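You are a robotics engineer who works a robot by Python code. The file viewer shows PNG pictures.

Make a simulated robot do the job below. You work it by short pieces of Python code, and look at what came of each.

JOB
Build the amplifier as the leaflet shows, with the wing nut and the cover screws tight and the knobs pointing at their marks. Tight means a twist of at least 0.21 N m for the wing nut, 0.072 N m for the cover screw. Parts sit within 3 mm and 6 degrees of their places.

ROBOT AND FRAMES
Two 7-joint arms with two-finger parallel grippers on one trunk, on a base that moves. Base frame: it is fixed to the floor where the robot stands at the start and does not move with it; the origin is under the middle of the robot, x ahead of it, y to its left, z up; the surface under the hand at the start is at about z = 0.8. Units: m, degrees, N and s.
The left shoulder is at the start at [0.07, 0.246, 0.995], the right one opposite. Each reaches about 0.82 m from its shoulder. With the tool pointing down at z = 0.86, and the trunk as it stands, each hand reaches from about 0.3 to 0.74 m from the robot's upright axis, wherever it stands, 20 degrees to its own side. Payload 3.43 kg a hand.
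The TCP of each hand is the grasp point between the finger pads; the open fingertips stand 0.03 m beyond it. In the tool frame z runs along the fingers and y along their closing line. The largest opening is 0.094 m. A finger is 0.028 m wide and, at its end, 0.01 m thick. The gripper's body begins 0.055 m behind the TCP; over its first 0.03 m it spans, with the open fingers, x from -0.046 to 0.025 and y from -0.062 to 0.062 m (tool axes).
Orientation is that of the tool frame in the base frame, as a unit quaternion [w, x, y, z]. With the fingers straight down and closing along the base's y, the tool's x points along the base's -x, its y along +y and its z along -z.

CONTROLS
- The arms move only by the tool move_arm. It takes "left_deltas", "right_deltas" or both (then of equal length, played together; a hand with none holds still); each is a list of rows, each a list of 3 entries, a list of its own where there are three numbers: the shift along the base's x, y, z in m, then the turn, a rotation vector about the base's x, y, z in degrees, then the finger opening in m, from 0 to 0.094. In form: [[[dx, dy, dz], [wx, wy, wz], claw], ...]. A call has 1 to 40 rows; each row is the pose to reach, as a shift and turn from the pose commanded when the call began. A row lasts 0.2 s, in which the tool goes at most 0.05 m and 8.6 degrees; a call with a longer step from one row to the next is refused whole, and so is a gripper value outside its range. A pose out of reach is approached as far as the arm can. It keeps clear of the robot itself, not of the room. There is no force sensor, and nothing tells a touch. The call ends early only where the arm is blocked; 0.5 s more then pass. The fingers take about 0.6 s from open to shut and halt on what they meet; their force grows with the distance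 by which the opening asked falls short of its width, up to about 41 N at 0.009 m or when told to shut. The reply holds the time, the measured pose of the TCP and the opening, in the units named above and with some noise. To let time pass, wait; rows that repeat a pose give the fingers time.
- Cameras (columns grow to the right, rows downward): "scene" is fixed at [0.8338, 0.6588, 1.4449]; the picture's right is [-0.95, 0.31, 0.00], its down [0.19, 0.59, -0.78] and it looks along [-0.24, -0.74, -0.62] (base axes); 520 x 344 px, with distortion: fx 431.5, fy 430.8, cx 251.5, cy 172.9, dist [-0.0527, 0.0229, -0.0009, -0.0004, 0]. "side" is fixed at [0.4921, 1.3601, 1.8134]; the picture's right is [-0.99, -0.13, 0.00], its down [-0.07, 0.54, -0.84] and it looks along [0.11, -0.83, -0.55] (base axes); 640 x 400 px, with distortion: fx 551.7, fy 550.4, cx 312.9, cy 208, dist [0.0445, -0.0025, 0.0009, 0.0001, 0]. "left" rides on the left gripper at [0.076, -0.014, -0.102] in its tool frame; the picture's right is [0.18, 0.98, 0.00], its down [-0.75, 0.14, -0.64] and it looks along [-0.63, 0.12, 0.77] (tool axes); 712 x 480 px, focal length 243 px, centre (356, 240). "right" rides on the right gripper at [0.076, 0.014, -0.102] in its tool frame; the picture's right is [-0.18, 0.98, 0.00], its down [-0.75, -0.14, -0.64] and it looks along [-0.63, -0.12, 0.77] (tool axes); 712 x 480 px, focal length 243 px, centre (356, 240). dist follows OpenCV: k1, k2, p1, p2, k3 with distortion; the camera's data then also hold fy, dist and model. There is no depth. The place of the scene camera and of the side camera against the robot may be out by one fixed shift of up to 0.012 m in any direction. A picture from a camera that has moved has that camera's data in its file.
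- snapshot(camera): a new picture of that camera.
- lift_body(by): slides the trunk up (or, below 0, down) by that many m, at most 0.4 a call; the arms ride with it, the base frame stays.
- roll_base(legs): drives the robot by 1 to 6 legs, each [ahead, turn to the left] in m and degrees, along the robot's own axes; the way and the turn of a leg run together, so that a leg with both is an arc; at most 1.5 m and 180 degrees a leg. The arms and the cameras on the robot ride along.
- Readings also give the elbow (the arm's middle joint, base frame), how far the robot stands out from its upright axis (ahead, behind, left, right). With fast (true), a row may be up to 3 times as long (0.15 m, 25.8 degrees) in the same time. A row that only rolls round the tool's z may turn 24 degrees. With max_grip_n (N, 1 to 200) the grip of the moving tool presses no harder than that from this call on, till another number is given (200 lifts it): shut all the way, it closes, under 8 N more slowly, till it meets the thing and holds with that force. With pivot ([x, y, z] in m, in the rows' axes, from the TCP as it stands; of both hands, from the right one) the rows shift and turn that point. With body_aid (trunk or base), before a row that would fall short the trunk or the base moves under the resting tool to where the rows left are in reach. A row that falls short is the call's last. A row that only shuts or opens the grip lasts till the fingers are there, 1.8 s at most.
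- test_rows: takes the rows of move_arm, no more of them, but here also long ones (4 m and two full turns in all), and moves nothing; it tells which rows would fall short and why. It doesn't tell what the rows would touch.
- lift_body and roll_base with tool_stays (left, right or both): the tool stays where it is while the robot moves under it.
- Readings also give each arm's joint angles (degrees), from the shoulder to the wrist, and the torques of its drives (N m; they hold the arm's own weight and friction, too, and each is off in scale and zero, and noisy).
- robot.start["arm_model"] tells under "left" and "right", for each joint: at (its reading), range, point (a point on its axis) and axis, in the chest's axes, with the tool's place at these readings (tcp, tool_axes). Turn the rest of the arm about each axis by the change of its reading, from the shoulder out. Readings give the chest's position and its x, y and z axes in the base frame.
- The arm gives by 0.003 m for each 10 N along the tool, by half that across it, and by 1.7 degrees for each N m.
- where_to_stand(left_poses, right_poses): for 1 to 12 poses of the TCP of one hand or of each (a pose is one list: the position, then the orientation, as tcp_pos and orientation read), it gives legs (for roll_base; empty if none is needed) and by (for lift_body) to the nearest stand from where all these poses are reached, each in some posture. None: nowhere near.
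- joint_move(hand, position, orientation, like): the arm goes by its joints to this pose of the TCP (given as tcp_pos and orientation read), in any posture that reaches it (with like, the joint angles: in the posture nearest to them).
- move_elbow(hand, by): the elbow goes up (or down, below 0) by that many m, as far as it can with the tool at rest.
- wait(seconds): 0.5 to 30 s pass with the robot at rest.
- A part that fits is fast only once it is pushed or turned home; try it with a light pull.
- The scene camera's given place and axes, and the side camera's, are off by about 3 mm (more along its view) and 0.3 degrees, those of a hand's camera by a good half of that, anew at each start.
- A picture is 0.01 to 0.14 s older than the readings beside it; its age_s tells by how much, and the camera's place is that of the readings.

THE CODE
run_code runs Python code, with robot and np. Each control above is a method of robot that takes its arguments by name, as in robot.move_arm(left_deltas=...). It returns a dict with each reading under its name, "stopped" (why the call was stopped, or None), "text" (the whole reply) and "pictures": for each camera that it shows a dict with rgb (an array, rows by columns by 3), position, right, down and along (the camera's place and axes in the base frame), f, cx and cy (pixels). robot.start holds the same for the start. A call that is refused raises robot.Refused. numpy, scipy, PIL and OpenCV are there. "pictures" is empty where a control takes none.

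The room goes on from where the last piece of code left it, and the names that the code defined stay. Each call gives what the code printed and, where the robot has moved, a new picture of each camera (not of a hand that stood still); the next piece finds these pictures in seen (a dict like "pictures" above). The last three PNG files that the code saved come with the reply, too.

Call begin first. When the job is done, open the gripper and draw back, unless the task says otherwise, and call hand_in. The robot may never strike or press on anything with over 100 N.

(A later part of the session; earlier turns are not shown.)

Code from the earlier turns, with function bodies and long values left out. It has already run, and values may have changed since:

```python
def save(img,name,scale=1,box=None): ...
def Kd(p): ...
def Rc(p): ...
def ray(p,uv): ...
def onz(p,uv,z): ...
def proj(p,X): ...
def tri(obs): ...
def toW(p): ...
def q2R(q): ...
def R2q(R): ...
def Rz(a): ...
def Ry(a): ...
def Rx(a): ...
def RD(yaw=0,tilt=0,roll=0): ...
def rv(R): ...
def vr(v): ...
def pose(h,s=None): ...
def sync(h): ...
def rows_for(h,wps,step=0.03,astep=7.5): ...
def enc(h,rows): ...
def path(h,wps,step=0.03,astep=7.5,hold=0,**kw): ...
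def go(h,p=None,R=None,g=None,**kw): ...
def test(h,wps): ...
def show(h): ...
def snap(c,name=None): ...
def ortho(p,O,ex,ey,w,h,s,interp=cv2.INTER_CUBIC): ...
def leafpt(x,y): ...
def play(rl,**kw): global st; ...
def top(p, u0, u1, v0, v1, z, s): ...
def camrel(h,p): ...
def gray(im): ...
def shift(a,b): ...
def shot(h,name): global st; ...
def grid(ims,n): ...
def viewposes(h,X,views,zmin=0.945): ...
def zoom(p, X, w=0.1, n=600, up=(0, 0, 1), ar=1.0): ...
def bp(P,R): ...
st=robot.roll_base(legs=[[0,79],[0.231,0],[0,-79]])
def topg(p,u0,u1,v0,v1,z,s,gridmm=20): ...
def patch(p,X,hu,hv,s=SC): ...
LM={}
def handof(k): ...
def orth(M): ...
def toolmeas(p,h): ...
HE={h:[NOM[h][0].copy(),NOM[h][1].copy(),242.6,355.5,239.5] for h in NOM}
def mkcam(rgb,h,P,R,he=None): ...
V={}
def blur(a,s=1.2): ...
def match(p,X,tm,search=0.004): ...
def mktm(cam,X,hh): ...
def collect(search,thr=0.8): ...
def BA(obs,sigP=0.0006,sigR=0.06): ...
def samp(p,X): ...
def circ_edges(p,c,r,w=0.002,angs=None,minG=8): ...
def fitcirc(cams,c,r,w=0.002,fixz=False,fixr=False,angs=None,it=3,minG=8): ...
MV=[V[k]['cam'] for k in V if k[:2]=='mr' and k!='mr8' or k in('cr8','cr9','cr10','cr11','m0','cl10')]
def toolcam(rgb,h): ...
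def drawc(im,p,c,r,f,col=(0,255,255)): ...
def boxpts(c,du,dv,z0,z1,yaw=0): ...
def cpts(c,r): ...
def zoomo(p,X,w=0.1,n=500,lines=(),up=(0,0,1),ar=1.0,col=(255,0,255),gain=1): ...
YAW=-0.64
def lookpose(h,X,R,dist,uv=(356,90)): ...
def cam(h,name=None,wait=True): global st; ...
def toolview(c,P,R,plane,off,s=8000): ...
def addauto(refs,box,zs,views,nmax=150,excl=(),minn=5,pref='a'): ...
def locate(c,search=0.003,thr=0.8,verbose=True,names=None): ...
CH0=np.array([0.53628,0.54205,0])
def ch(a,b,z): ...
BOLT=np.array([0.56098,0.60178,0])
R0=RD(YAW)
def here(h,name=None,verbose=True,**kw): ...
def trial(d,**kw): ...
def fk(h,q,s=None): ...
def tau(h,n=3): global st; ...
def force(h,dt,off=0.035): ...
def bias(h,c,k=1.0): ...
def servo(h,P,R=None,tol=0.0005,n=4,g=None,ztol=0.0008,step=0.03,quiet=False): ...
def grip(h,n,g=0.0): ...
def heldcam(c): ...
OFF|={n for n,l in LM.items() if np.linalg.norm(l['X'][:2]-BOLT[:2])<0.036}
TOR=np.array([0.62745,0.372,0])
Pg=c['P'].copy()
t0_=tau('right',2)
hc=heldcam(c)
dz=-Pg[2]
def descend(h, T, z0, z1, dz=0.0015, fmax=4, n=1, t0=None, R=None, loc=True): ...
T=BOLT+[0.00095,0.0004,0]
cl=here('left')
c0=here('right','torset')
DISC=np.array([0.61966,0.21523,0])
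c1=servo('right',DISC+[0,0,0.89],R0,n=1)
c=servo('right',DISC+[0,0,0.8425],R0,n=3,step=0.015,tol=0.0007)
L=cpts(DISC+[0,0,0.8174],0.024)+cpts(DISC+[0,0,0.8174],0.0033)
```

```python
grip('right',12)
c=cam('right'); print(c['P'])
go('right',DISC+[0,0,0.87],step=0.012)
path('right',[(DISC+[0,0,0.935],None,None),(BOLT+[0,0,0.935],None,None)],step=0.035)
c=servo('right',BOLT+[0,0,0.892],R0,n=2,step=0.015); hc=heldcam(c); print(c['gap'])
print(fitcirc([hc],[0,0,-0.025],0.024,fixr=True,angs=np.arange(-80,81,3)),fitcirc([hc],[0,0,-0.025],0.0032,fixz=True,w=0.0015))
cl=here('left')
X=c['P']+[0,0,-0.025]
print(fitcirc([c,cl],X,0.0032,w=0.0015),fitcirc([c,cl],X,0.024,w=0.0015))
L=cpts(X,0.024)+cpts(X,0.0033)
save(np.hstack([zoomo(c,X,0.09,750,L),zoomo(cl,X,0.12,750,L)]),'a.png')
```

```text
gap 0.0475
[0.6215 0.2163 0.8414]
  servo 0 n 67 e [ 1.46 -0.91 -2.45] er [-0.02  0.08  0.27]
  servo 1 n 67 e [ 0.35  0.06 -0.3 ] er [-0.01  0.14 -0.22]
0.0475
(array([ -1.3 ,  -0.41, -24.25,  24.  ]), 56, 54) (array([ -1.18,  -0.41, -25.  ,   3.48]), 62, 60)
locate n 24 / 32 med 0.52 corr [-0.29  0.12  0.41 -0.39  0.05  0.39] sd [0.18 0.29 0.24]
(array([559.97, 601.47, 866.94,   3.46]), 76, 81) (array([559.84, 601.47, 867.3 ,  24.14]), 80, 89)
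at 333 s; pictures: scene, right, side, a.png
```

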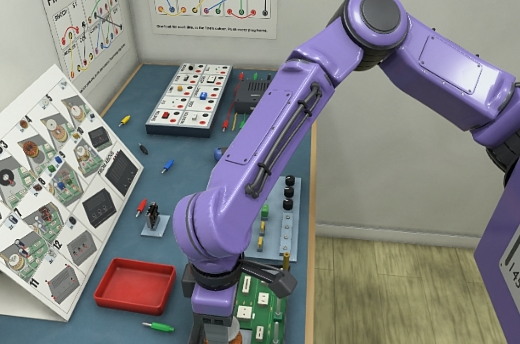

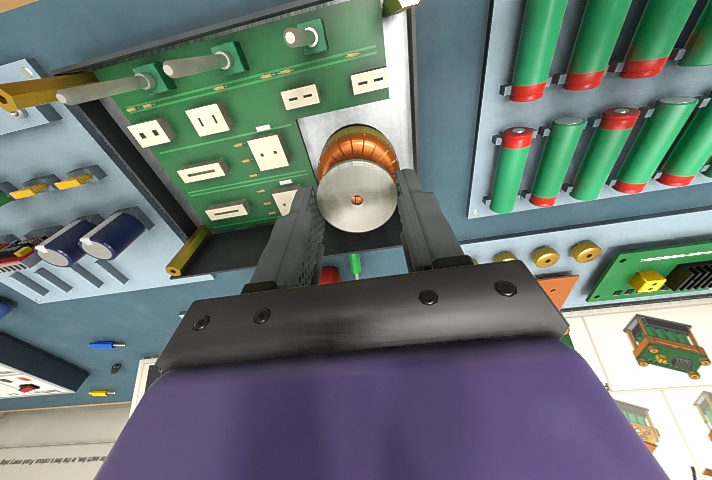

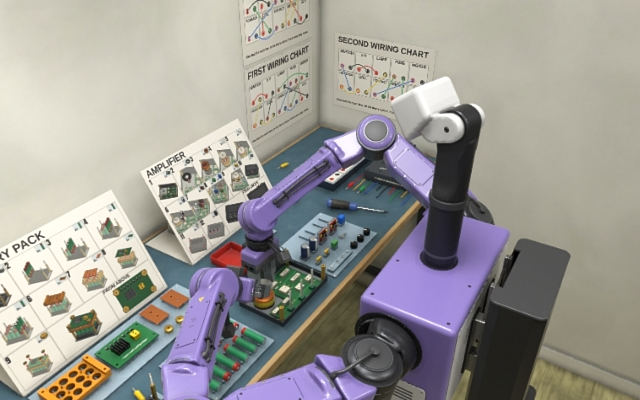

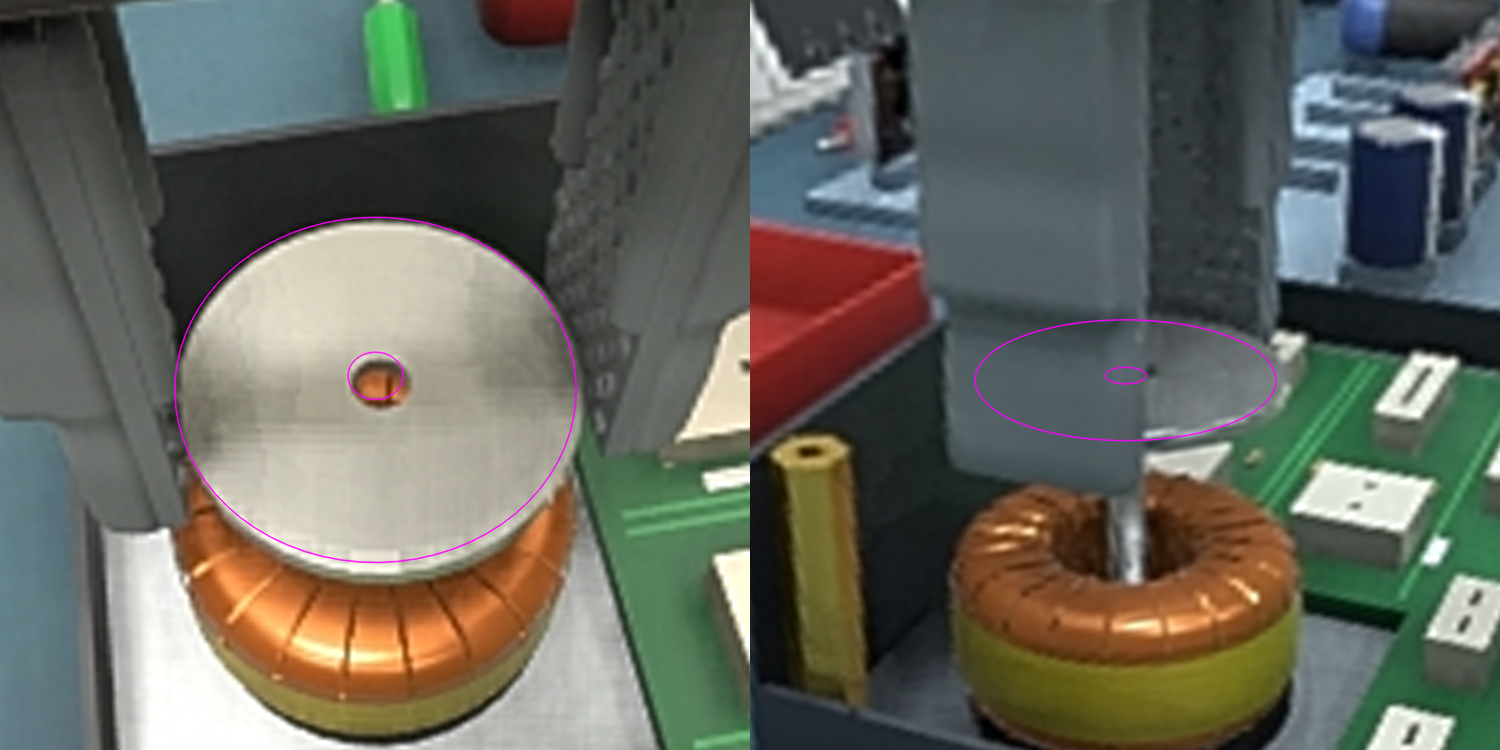

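```python
T=BOLT+[0.0014,0.0004,0]
c=servo('right',T+[0,0,0.8835],R0,n=5,tol=0.0005)
c,F=descend('right',T,0.8835,0.869,dz=0.0035,fmax=1.5)
save(zoomo(c,c['P']+[0,0,-0.025],0.09,750),'a.png')
```

```text
servo 0 n 63 e [-0.    1.19  0.2 ] er [-0.04  0.09 -0.22]
  servo 1 n 64 e [-0.68  0.04  1.03] er [-0.03  0.13 -0.24]
  servo 2 n 63 e [-0.53  0.33  0.36] er [ 0.02 -0.29  0.27]
  servo 3 n 62 e [-0.55  0.36  0.4 ] er [ 0.02 -0.29  0.27]
  servo 4 n 63 e [ 0.05 -0.48 -0.12] er [-0.06  0.11 -0.23]
  z 880.0 at [  0.4   -0.27 879.73] F [ 0.01 -0.07 -0.17 -0.02] gap 0.0475
  z 876.5 at [  0.56  -0.28 876.39] F [ 0.19  0.06 -0.43 -0.  ] gap 0.0475
  z 873.0 at [  0.7   -0.11 873.14] F [-0.11 -0.02  0.36  0.  ] gap 0.0475
  z 869.5 at [ -0.21  -0.16 869.84] F [-0.1   0.05 -0.62 -0.04] gap 0.0475
  z 869.0 at [  0.16   0.03 868.36] F [-0.6  -0.18  1.25 -0.01] gap 0.0475
at 345 s; pictures: scene, right, side, a.png
```

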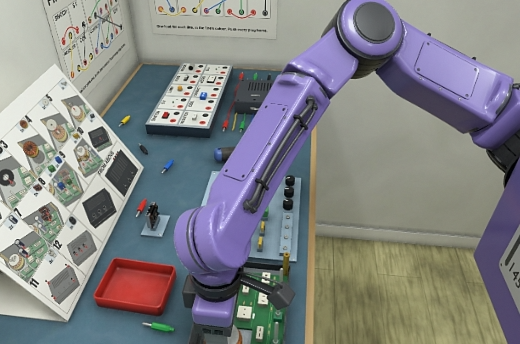

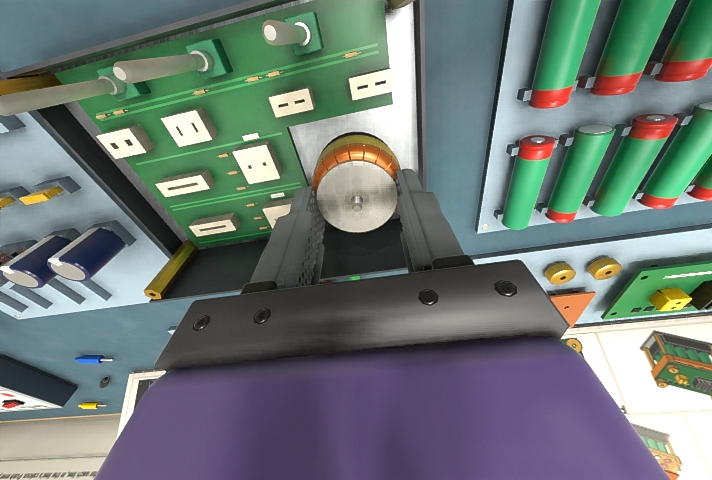

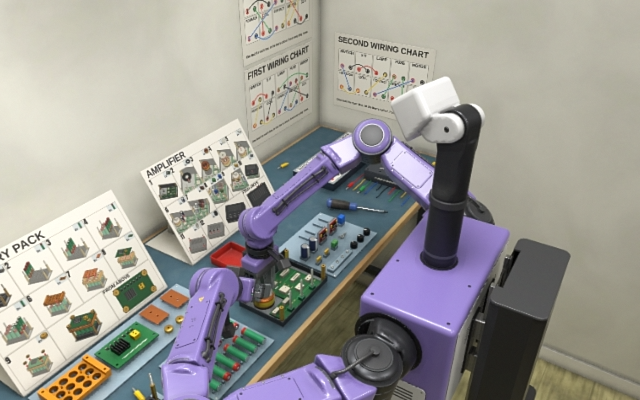

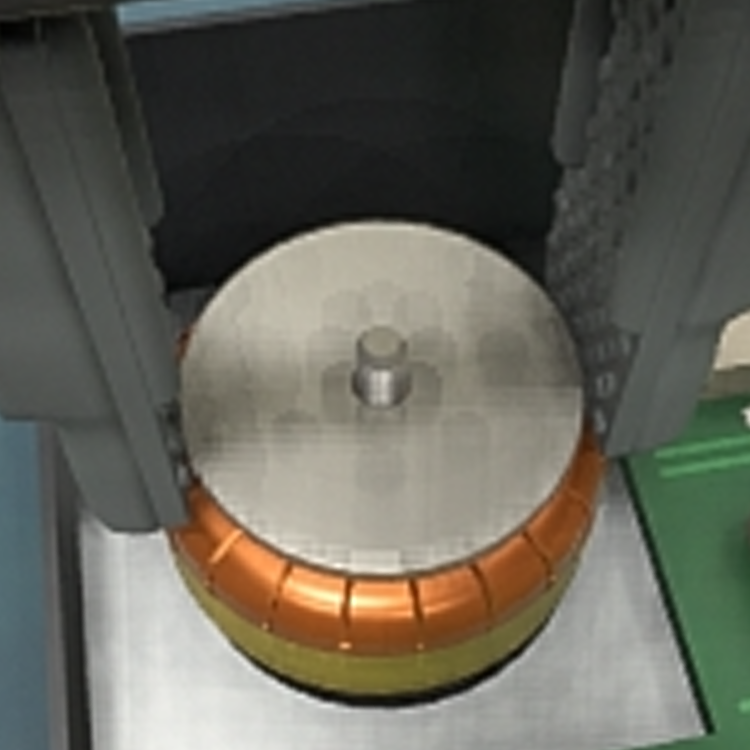

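```python
go('right',None,None,0.056,hold=2)
go('right',T+[0,0,0.93],step=0.02)
c0=here('right','discset'); cl=here('left')
print(fitcirc([c0,cl],BOLT+[0,0,0.8433],0.024))
WN=np.array([0.53131,0.24371,0])
RW=RD(72.4)
path('right',[(T+[0,0,0.945],None,0.021),(WN+[0,0,0.945],RW,None)],step=0.04)
c1=servo('right',WN+[0,0,0.885],RW,n=3)
L=cpts(WN+[0,0,0.8144],0.0065)+boxpts(WN,0.0035,0.033,0.8144,0.822,-17.6)
save(np.hstack([zoomo(cl,BOLT+[0,0,0.835],0.12,750,cpts(BOLT+[0,0,0.8433],0.024)),zoomo(c1,WN+[0,0,0.815],0.07,750,L)]),'a.png')
save(grid([zoomo(V[k]['cam'],WN+[0,0,0.815],0.05,500,L) for k in('mr1','cr10','cl10','mr3','mr6','cr9')],3),'b.png')
```

```text
locate n 78 / 90 med 0.21 corr [-0.1   0.2  -0.07  0.2   0.49 -0.47] sd [0.08 0.07 0.06]
locate n 26 / 37 med 0.46 corr [-0.28  0.13  0.44 -0.44  0.04  0.35] sd [0.18 0.29 0.24]
(array([560.97, 601.81, 841.29,  24.05]), 106, 120)
  servo 0 n 0 e [ 1.96 -0.47 -0.16] er [-0.03  0.4  -0.03]
  servo 1 n 0 e [0.17 0.64 0.06] er [ 0.16 -0.16  0.04]
  servo 2 n 0 e [ 0.26 -1.47  0.4 ] er [ 0.16 -0.16 -0.06]
at 356 s; pictures: scene, right, side, a.png, b.png
```

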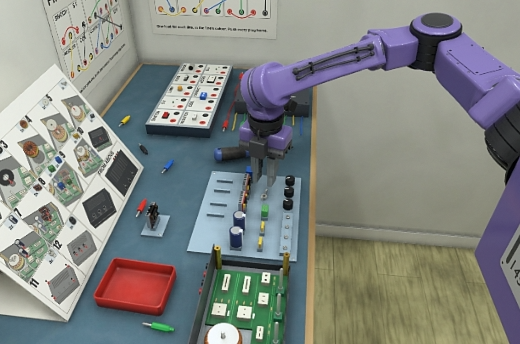

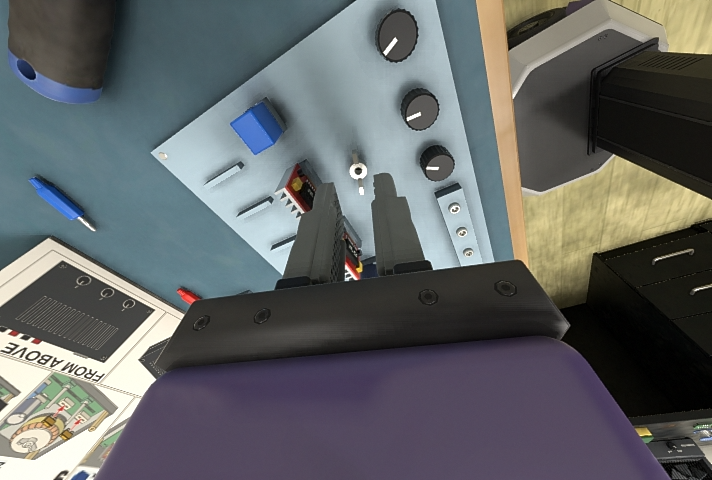

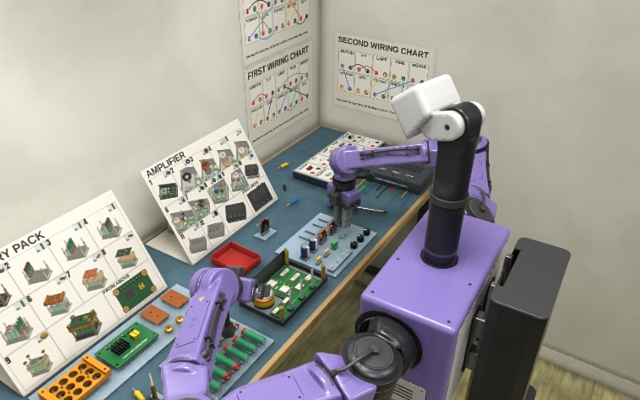

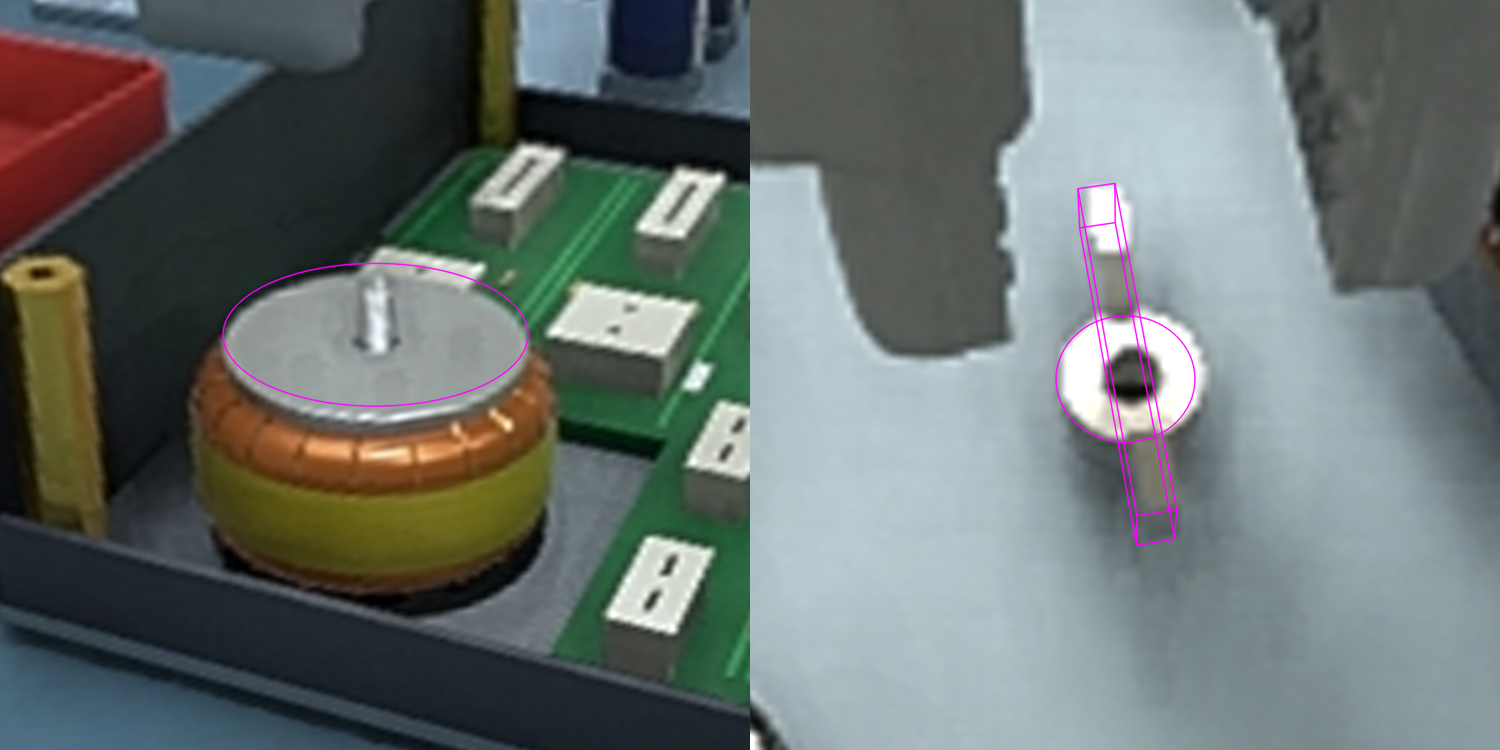

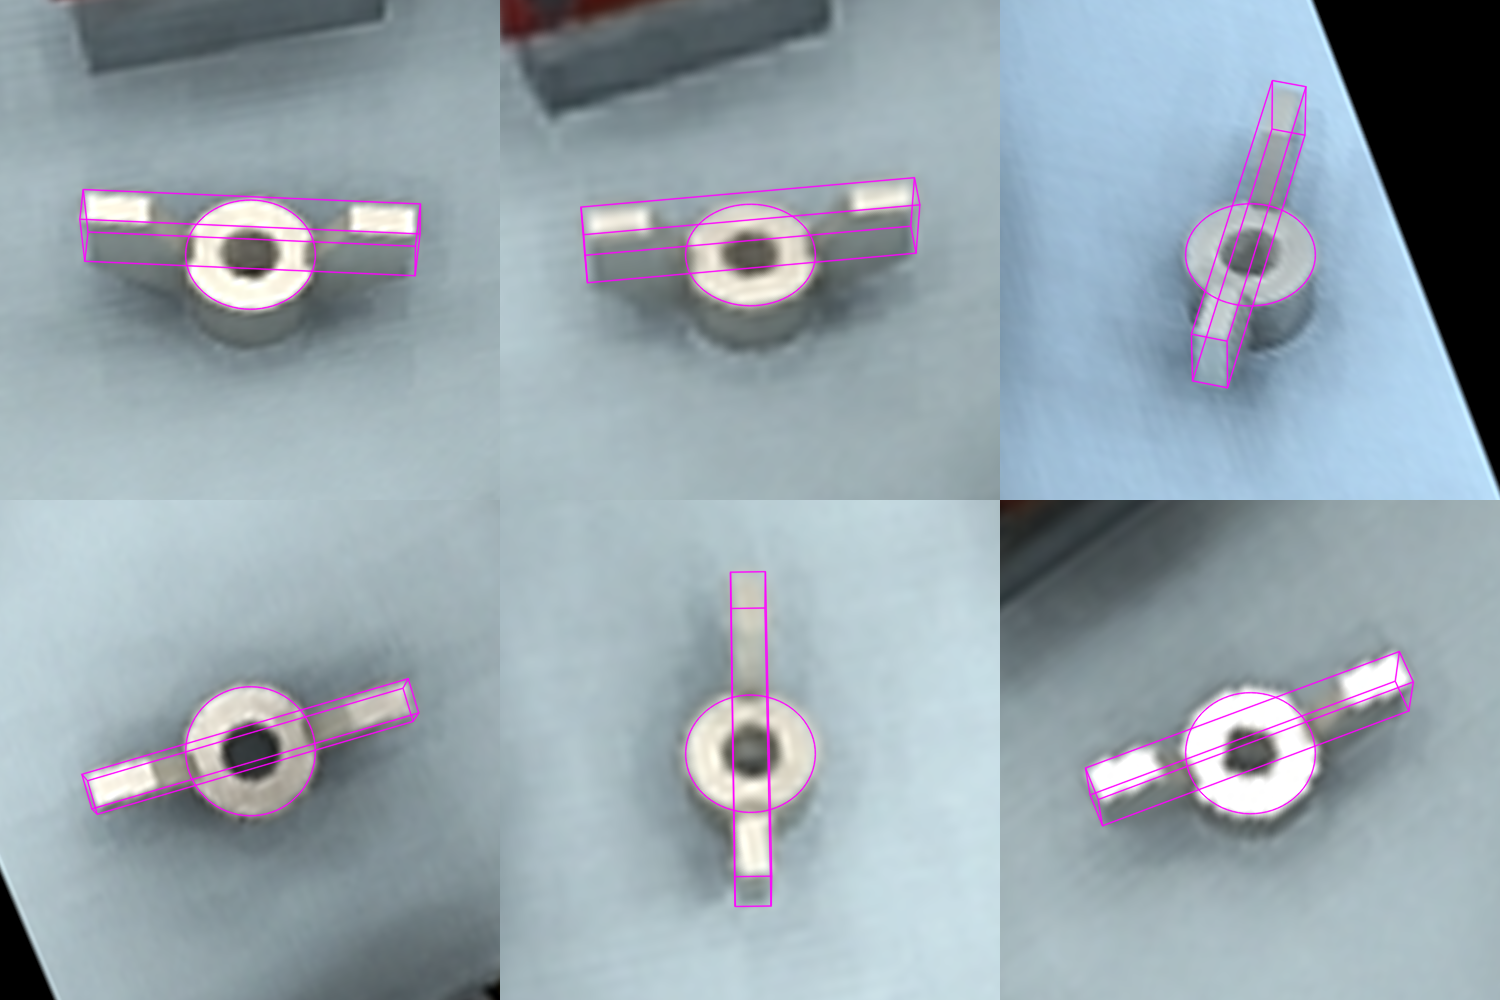

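```python
c=servo('right',WN+[0,0,0.845],RW,n=2,step=0.015,tol=0.0008)
t0_=tau('right',2)
c=servo('right',WN+[0,0,0.8382],RW,n=2,tol=0.0009)
print(force('right',tau('right',2)-t0_))
hc=heldcam(c); print('before',fitcirc([hc],[0,0,0.8144-c['P'][2]],0.0065,fixz=True))
grip('right',20)
c=cam('right'); print(c['P']); zg=c['P'][2]
go('right',WN+[0,0,0.87],step=0.012); OFF|={'wn'}
c=cam('right'); hc=heldcam(c); print(c['gap'])
print(fitcirc([hc],[0,0,0.8144-zg],0.0028,fixz=True,w=0.0015),fitcirc([hc],[0,0,0.8144-zg],0.0065,fixz=True,w=0.0015))
X=np.array([0,0,0.8144-zg])
save(zoomo(hc,X,0.06,800,cpts(X,0.0065)+boxpts(X,0.033,0.0035,X[2],X[2]+0.0076,0)),'a.png')
```

```text
servo 0 n 0 e [-0.63  1.04  1.65] er [ 0.1  -0.08  0.02]
  servo 1 n 0 e [ 1.11 -0.61  0.27] er [-0.28 -0.1  -0.04]
  servo 0 n 0 e [ 0.22 -0.36 -0.11] er [0.15 0.1  0.01]
[-0.0043  0.2007 -0.0067 -0.0017]
before (array([  0.51,   0.02, -23.69,   6.58]), 51, 59)
gap 0.0121
[0.5315 0.2429 0.8384]
0.012
(array([  0.88,  -0.49, -24.04,   2.94]), 54, 60) (array([  0.44,  -0.73, -24.04,   6.28]), 24, 50)
at 366 s; pictures: scene, right, side, a.png
```

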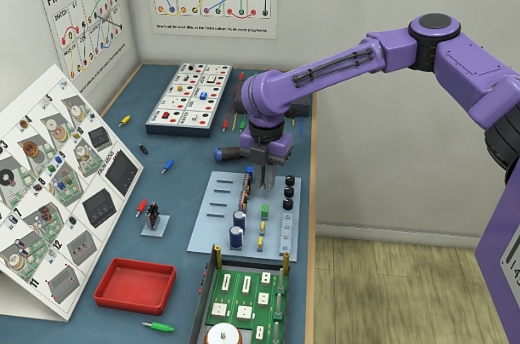

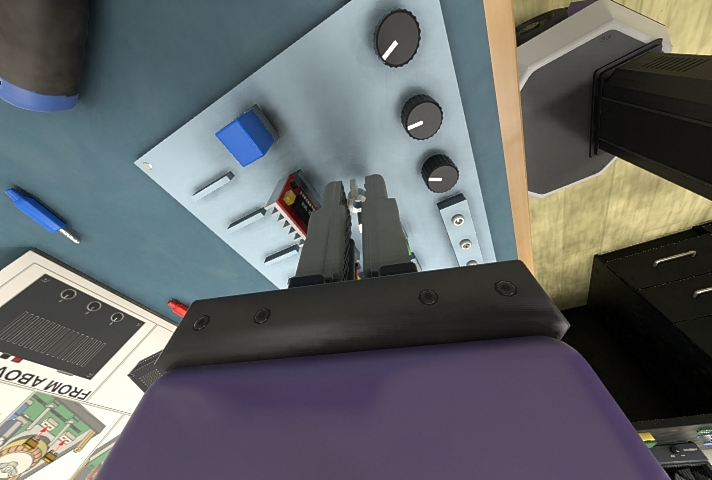

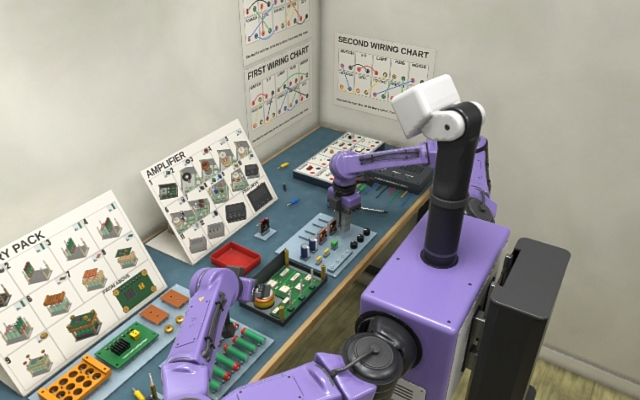

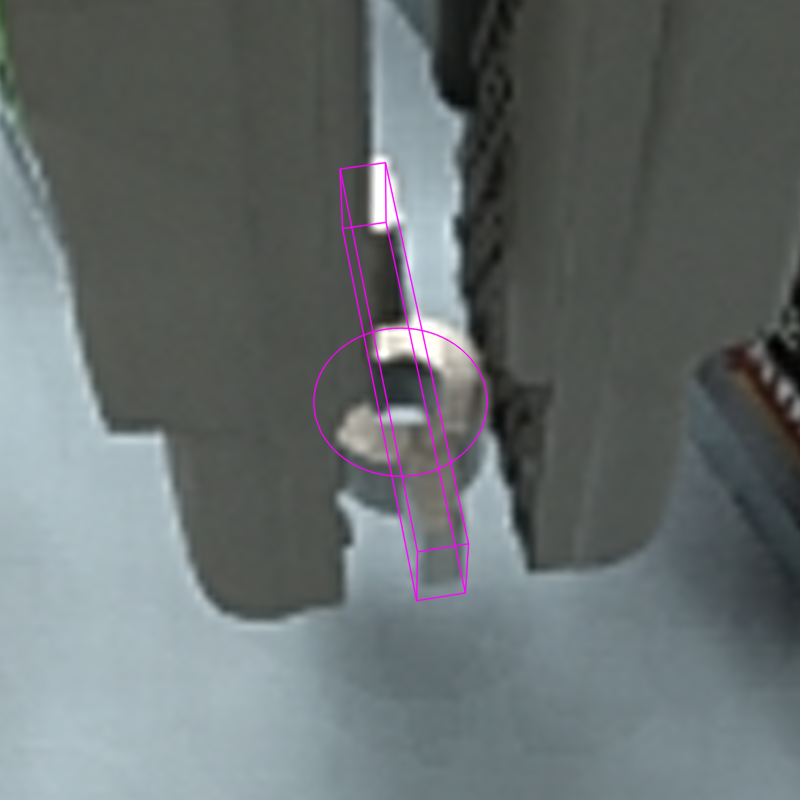

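```python
R=RD(-85,58); P=lookpose('left',[0.561,0.602,0.855],R,0.31,(356,100)); print(P,P+R@HE['left'][0]); OBS2=(P,R,None)
print(test('left',[OBS2])); path('left',[OBS2])
def tcp_for(X,yaw,off):  # TCP (u,v) so that held point off=(fwd,left) is over X
    return np.array([X[0],X[1],0])-Rz(yaw)@np.array([off[0],off[1],0])
offN=(0.0006,-0.00045)
T=tcp_for(BOLT,90,offN)
path('right',[(WN+[0,0,0.935],None,None),(T+[0,0,0.935],RD(90),None)],step=0.035)
c=servo('right',T+[0,0,0.893],RD(90),n=4,step=0.015)
cl=here('left')
X=c['P']+Rz(90)@np.array([*offN,-0.024])
L=cpts(X,0.0065)+cpts(X-[0,0,0.008],0.0065)+cpts(BOLT+[0,0,0.8533],0.0021)
save(np.hstack([zoomo(c,X,0.06,750,L),zoomo(cl,X,0.08,750,L)]),'a.png')
```

```text
[0.55   0.7629 0.9825] [0.5256 0.8867 0.9724]
every row is in reach
  servo 0 n 25 e [-0.3   0.58 -1.28] er [-0.33  0.23  0.08]
  servo 1 n 24 e [-0.14 -0.38 -0.32] er [-0.33  0.17  0.11]
locate n 31 / 38 med 0.39 corr [ 0.08  0.17  0.09 -0.4  -0.04  0.14] sd [0.2  0.38 0.25]
at 374 s; pictures: scene, right, left, side, a.png
```

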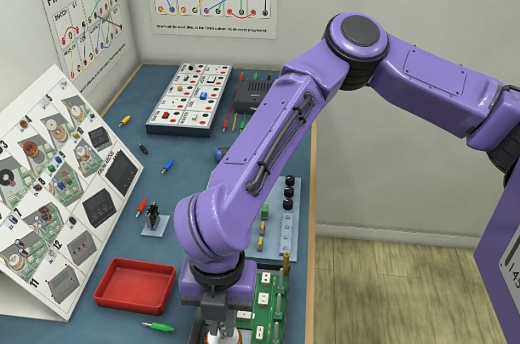

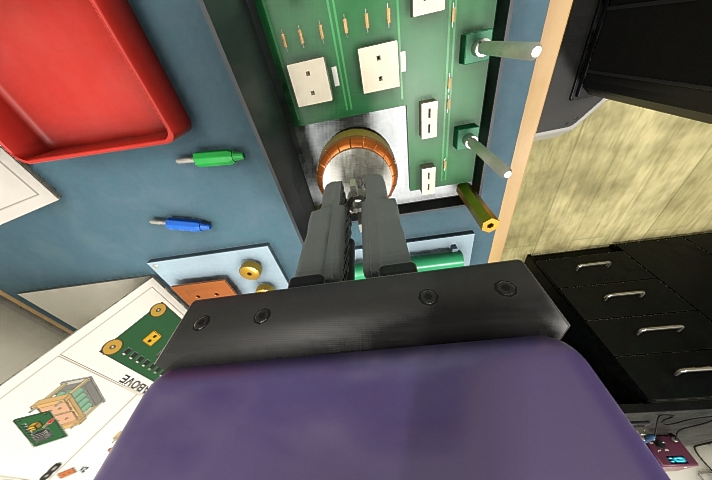

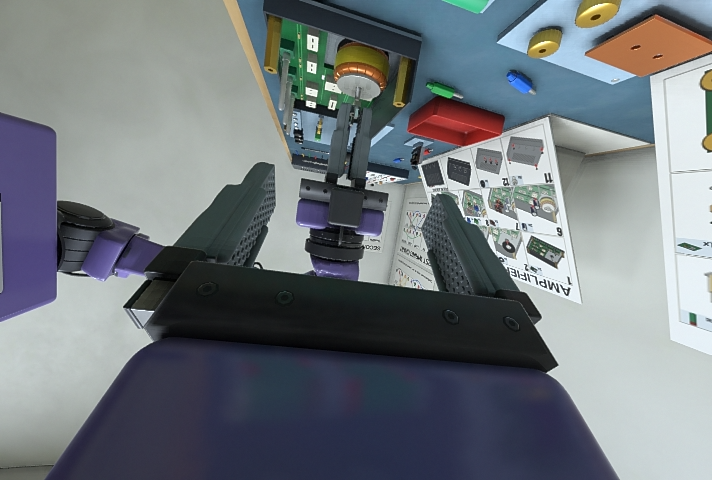

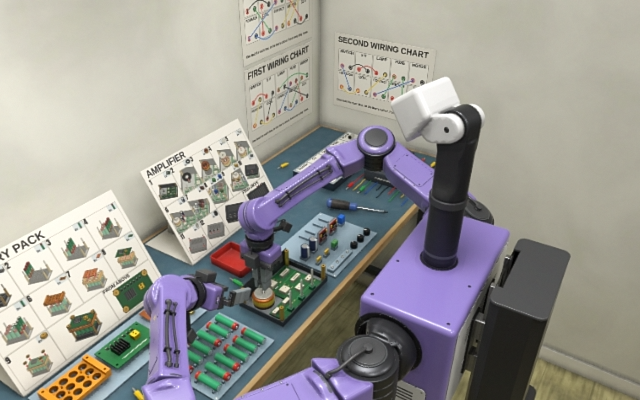

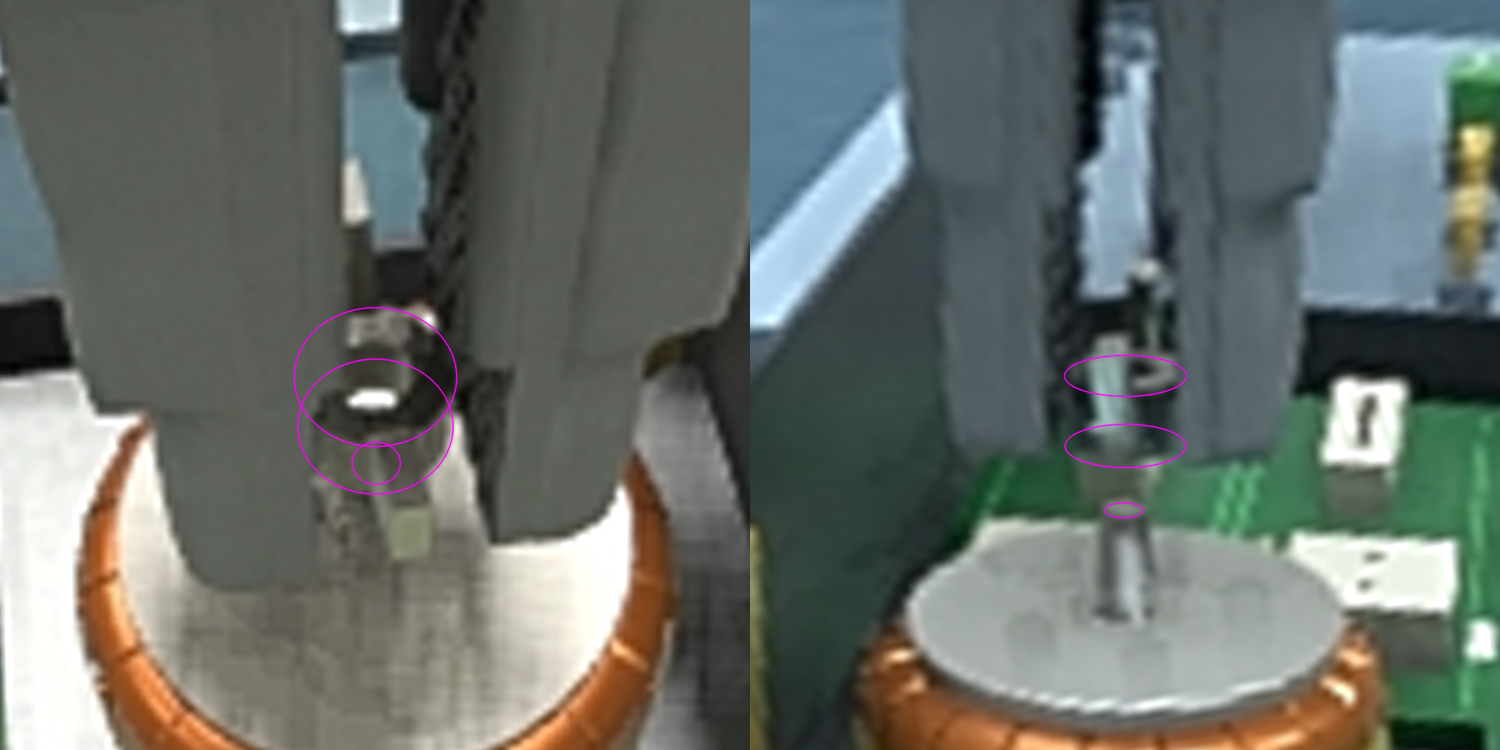

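```python
c=servo('right',T+[0,0,0.8875],RD(90),n=5,tol=0.0004)
t90=tau('right',4)
c,F=descend('right',T,0.8875,0.874,dz=0.002,fmax=2,t0=t90)
cl=here('left')
X=c['P']+Rz(90)@np.array([*offN,-0.024])
L=cpts(X,0.0065)+cpts(X-[0,0,0.008],0.0065)
save(np.hstack([zoomo(c,X,0.06,750,L),zoomo(cl,X,0.08,750,L)]),'a.png')
```

```text
servo 0 n 24 e [-1.05 -0.33 -0.33] er [ 0.28 -0.31  0.05]
  servo 1 n 23 e [-0.41 -0.04 -0.52] er [0.13 0.2  0.09]
  servo 2 n 22 e [0.76 0.05 0.35] er [0.21 0.23 0.11]
  servo 3 n 23 e [-0.13 -0.84 -0.03] er [-0.1  -0.25 -0.33]
  servo 4 n 24 e [-0.1  -0.9  -0.02] er [-0.1  -0.25 -0.34]
  z 885.5 at [ -0.71  -0.29 885.85] F [ 0.07 -0.31  0.14  0.02] gap 0.012
  z 883.5 at [ -0.55  -0.2  883.53] F [ 0.03  0.11 -0.52 -0.02] gap 0.012
  z 881.5 at [ -0.24  -0.6  881.48] F [0.43 1.33 0.29 0.03] gap 0.012
  z 879.5 at [  0.18   0.08 879.85] F [0.17 0.11 0.03 0.04] gap 0.012
  z 877.5 at [ -0.41  -0.01 877.65] F [ 0.65 -0.15  0.04 -0.03] gap 0.012
  z 875.5 at [ -0.07   0.06 876.34] F [2.18 0.38 1.35 0.02] gap 0.012
  z 874.0 at [ -0.05   0.06 876.33] F [ 0.24 -0.65  4.84  0.01] gap 0.012
locate n 33 / 40 med 0.38 corr [ 0.34  0.05  0.17 -0.44 -0.16 -0.11] sd [0.2  0.38 0.25]
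at 389 s; pictures: scene, right, side, a.png
```

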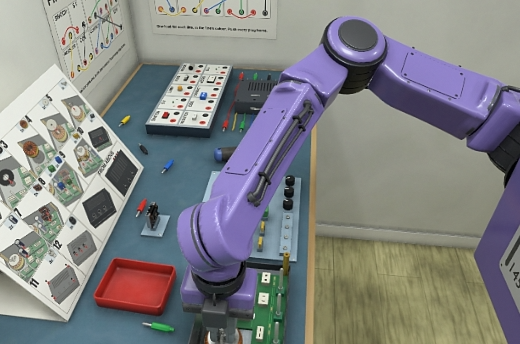

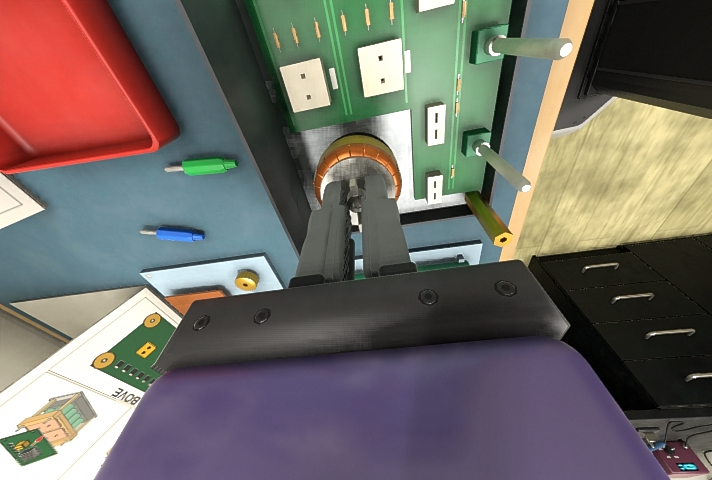

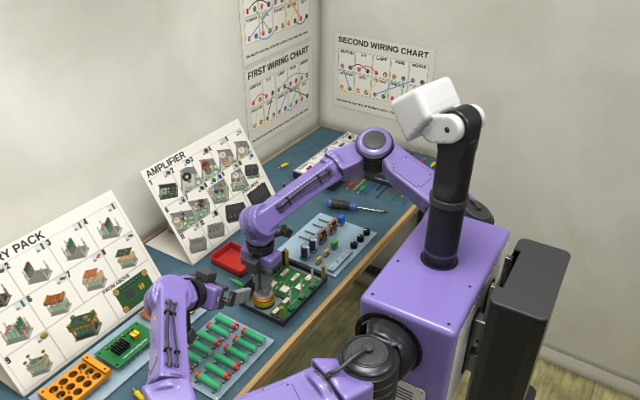

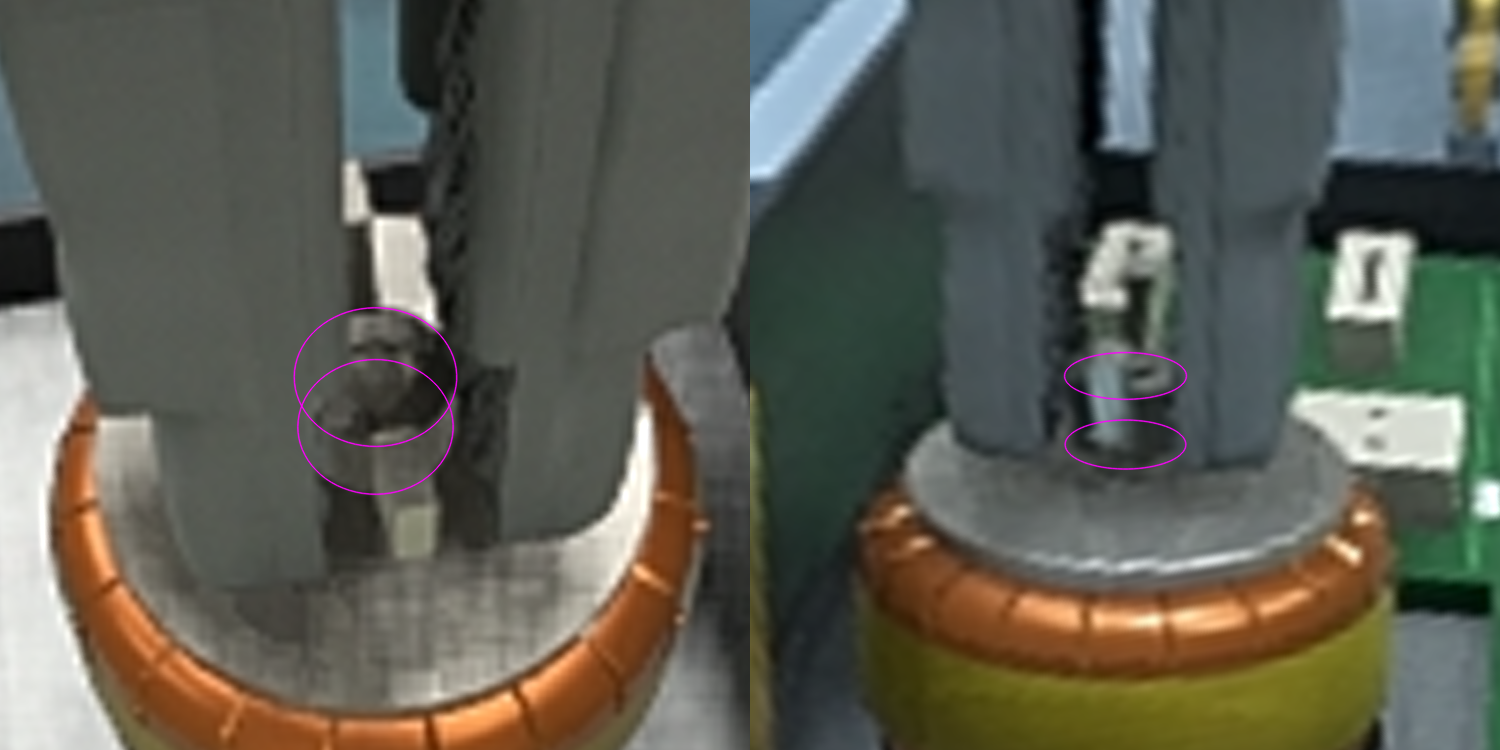

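```python
def twist(h,X,off,y0,y1,z,dy=-22.5,tmax=0.3,nt=2,base=None,loc=True,dzdy=0):
    y=y0; out=[]
    while (y-y1)*dy<-1e-6:
        y=y+dy if (y+dy-y1)*dy<=0 else y1
        if not go(h,tcp_for(X,y,off)+[0,0,z+dzdy*(y0-y)],RD(y),astep=12): break
        tt=tau(h,nt); c=here(h,verbose=False) if loc else cam(h)
        t7=(tt[6]*nt+st[h+'_joint torques'][6])/(nt+1)
        ya=np.degrees(np.arctan2(-c['Rt'][1,0],-c['Rt'][0,0]))
        print('yaw %.1f true %.1f'%(y,ya),'n',c.get('n'),np.round((c['P']-tcp_for(X,y,off))*1000,2),'t7 %.3f'%t7,'J7',st[h+'_joint angles'][6],'gap',c['gap'],'F',np.round(force(h,tt-base),1) if base is not None else '')
        out.append((y,t7,c))
        if abs(t7-T70)>tmax: break
    return y,out
T70=t90[6]; print(t90)
go('right',T+[0,0,0.875],None,0.0,max_grip_n=32,hold=2)
y,out=twist('right',BOLT,offN,90,-85,0.875,base=t90)
```

```text
[14.7075  1.0625  8.335  -2.8025 -0.07   -0.035  -0.0375]
yaw 67.5 true 67.5 n 34 [  0.06   0.03 876.26] t7 -0.017 J7 19.3 gap 0.0115 F [-0.2  0.1  3.3 -0. ]
yaw 45.0 true 44.8 n 54 [ -0.13  -0.01 876.25] t7 0.003 J7 39.3 gap 0.0115 F [-0.5 -2.5  6.5 -0.1]
yaw 22.5 true 22.4 n 61 [ -0.32   0.03 876.32] t7 0.007 J7 58.5 gap 0.0115 F [-0.6 -1.8  4.6 -0.1]
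yaw 0.0 true 0.1 n 59 [ -0.26   0.12 876.25] t7 -0.027 J7 77.0 gap 0.0115 F [-3.9  0.8  4.8 -0.2]
yaw -22.5 true -22.7 n 48 [ -0.22   0.02 876.21] t7 0.000 J7 95.6 gap 0.0115 F [-2.2  1.   5.4 -0.2]
yaw -45.0 true -45.2 n 37 [ -0.11   0.09 876.13] t7 -0.023 J7 113.0 gap 0.0115 F [-5.3  1.1  5.8 -0.3]
yaw -67.5 true -67.7 n 18 [ -0.17   0.04 876.37] t7 -0.010 J7 130.1 gap 0.0115 F [-6.1  2.2  8.1 -0.3]
yaw -85.0 true -85.3 n 11 [ -0.07   0.03 876.12] t7 -0.013 J7 143.2 gap 0.0115 F [-6.8  2.6  5.7 -0.4]
at 409 s; pictures: scene, right, side
```

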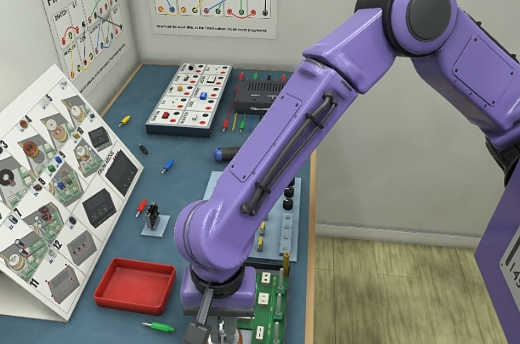

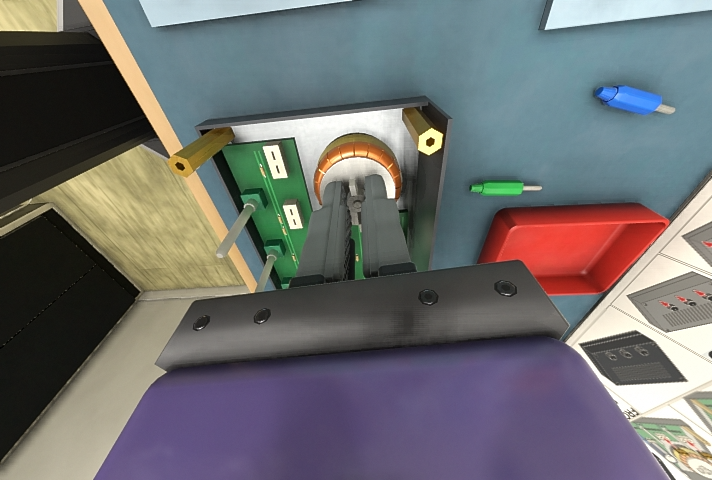

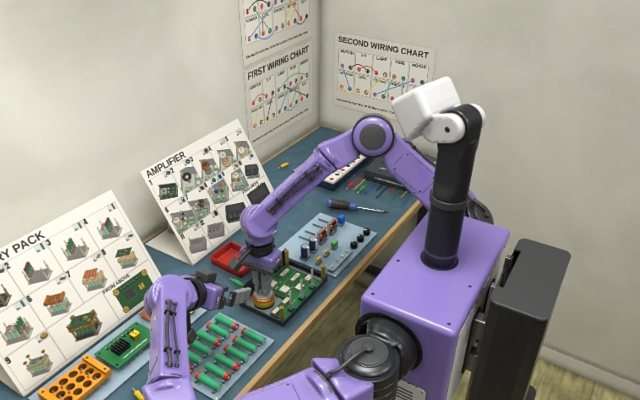

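```python
Tn=tcp_for(BOLT,-85,offN)
for z in (0.8762,0.878,0.8795,0.8755):
    go('right',Tn+[0,0,z]); tt=tau('right',2); c=here('right',verbose=False)
    if z==0.8762: tb=tt
    print(z,c['n'],np.round((c['P']-Tn)*1000,2),np.round(force('right',tt-tb),2))
cl=here('left')
X=c['P']+Rz(-85)@np.array([*offN,-0.024])
L=cpts(X,0.0065)+cpts(X-[0,0,0.008],0.0065)
save(np.hstack([zoomo(c,X,0.06,750,L),zoomo(cl,X,0.08,750,L,gain=1.4)]),'a.png')
```

```text
0.8762 11 [ -0.01   0.03 876.09] [-0. -0. -0. -0.]
0.878 11 [ -0.01   0.03 876.14] [ 0.02  0.28 -3.84  0.01]
0.8795 8 [  0.5    0.06 876.95] [ 0.72 -0.47 -9.41  0.06]
0.8755 7 [  0.48   0.05 876.66] [2.19 0.31 1.34 0.01]
locate n 27 / 39 med 0.43 corr [-0.36  0.3   0.18 -0.16  0.14  0.55] sd [0.22 0.41 0.26]
at 418 s; pictures: scene, side, a.png
```

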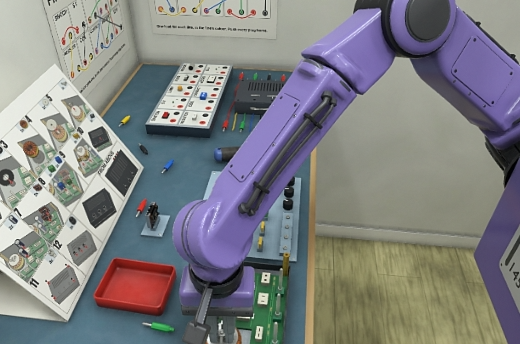

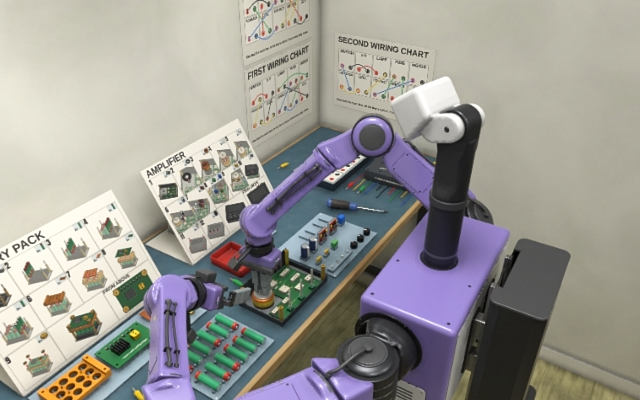

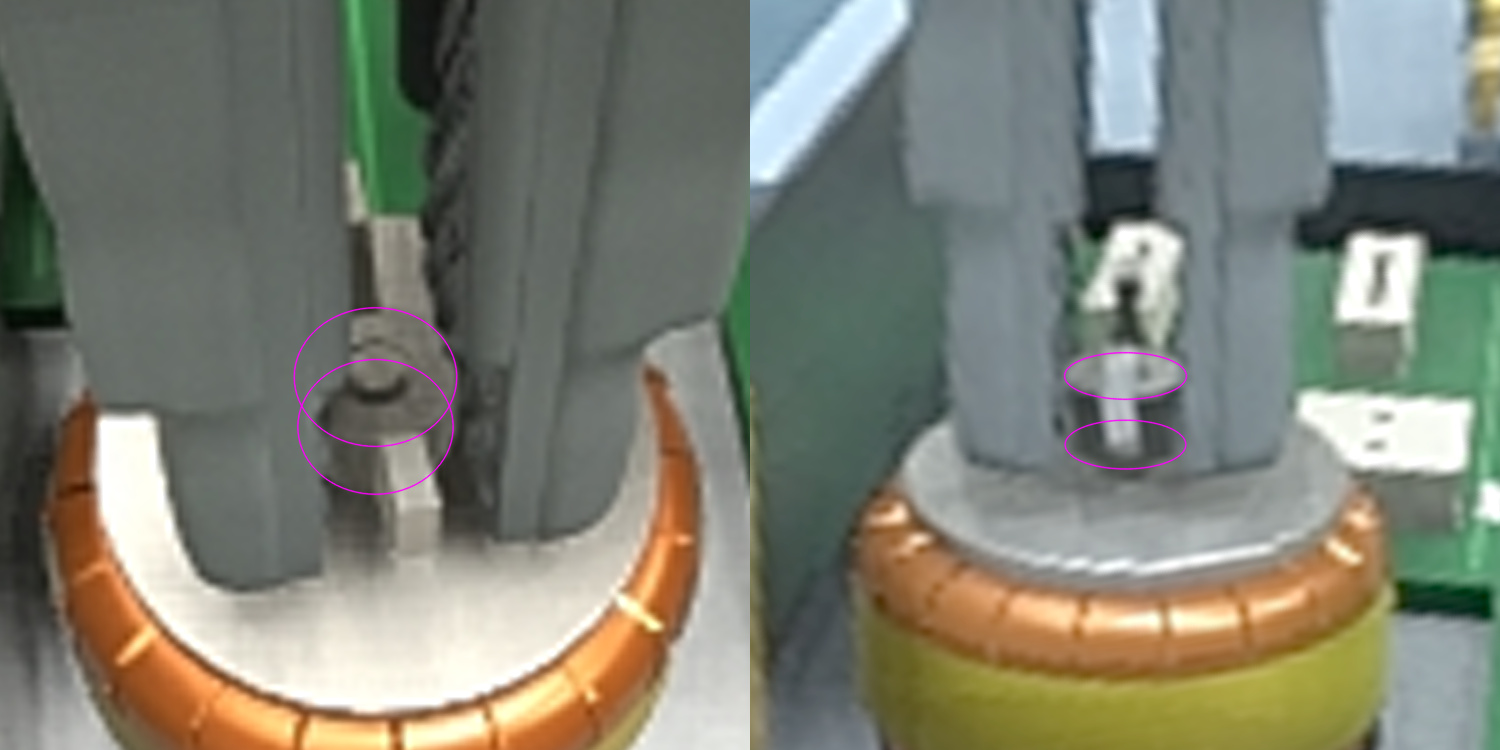

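```python
go('right',Tn+[0,0,0.8762]); go('right',None,None,0.021,hold=2)
go('right',Tn+[0,0,0.93],step=0.02)
go('right',[0.555,0.58,0.94],R0,0.05,astep=8)
c=cam('right','chk1')
def inch(X): 
    a=Rz(-YAW)@(np.array(X)-CH0); return abs(a[0])<0.075 and abs(a[1])<0.11
CHN={n for n,l in LM.items() if inch(l['X'])}; OUT=set(LM)-CHN
a=locate(c,names=CHN); b=locate(c,names=OUT); print((a['P']-b['P'])*1000,rv(a['Rt']@b['Rt'].T))
cl=here('left')
L=cpts(BOLT+[0,0,0.8523],0.0065)+boxpts(BOLT,0.033,0.0035,0.8523,0.86,-85)
save(np.hstack([zoomo(a,BOLT+[0,0,0.85],0.08,750,L),zoomo(cl,BOLT+[0,0,0.85],0.08,750,L,gain=1.2)]),'a.png')
```

```text
locate n 63 / 72 med 0.22 corr [-1.61  0.09 -0.15  0.04  0.6   2.56] sd [0.1  0.1  0.13]
locate n 19 / 20 med 0.17 corr [-0.77  0.26 -0.11 -0.02  0.22  0.07] sd [0.12 0.17 0.1 ]
[-0.8389 -0.1694 -0.034 ] [0.0056 0.0377 0.2487]
locate n 34 / 41 med 0.42 corr [-0.67  0.38  0.14 -0.13  0.19  0.53] sd [0.21 0.4  0.26]
at 424 s; pictures: scene, right, side, a.png
```

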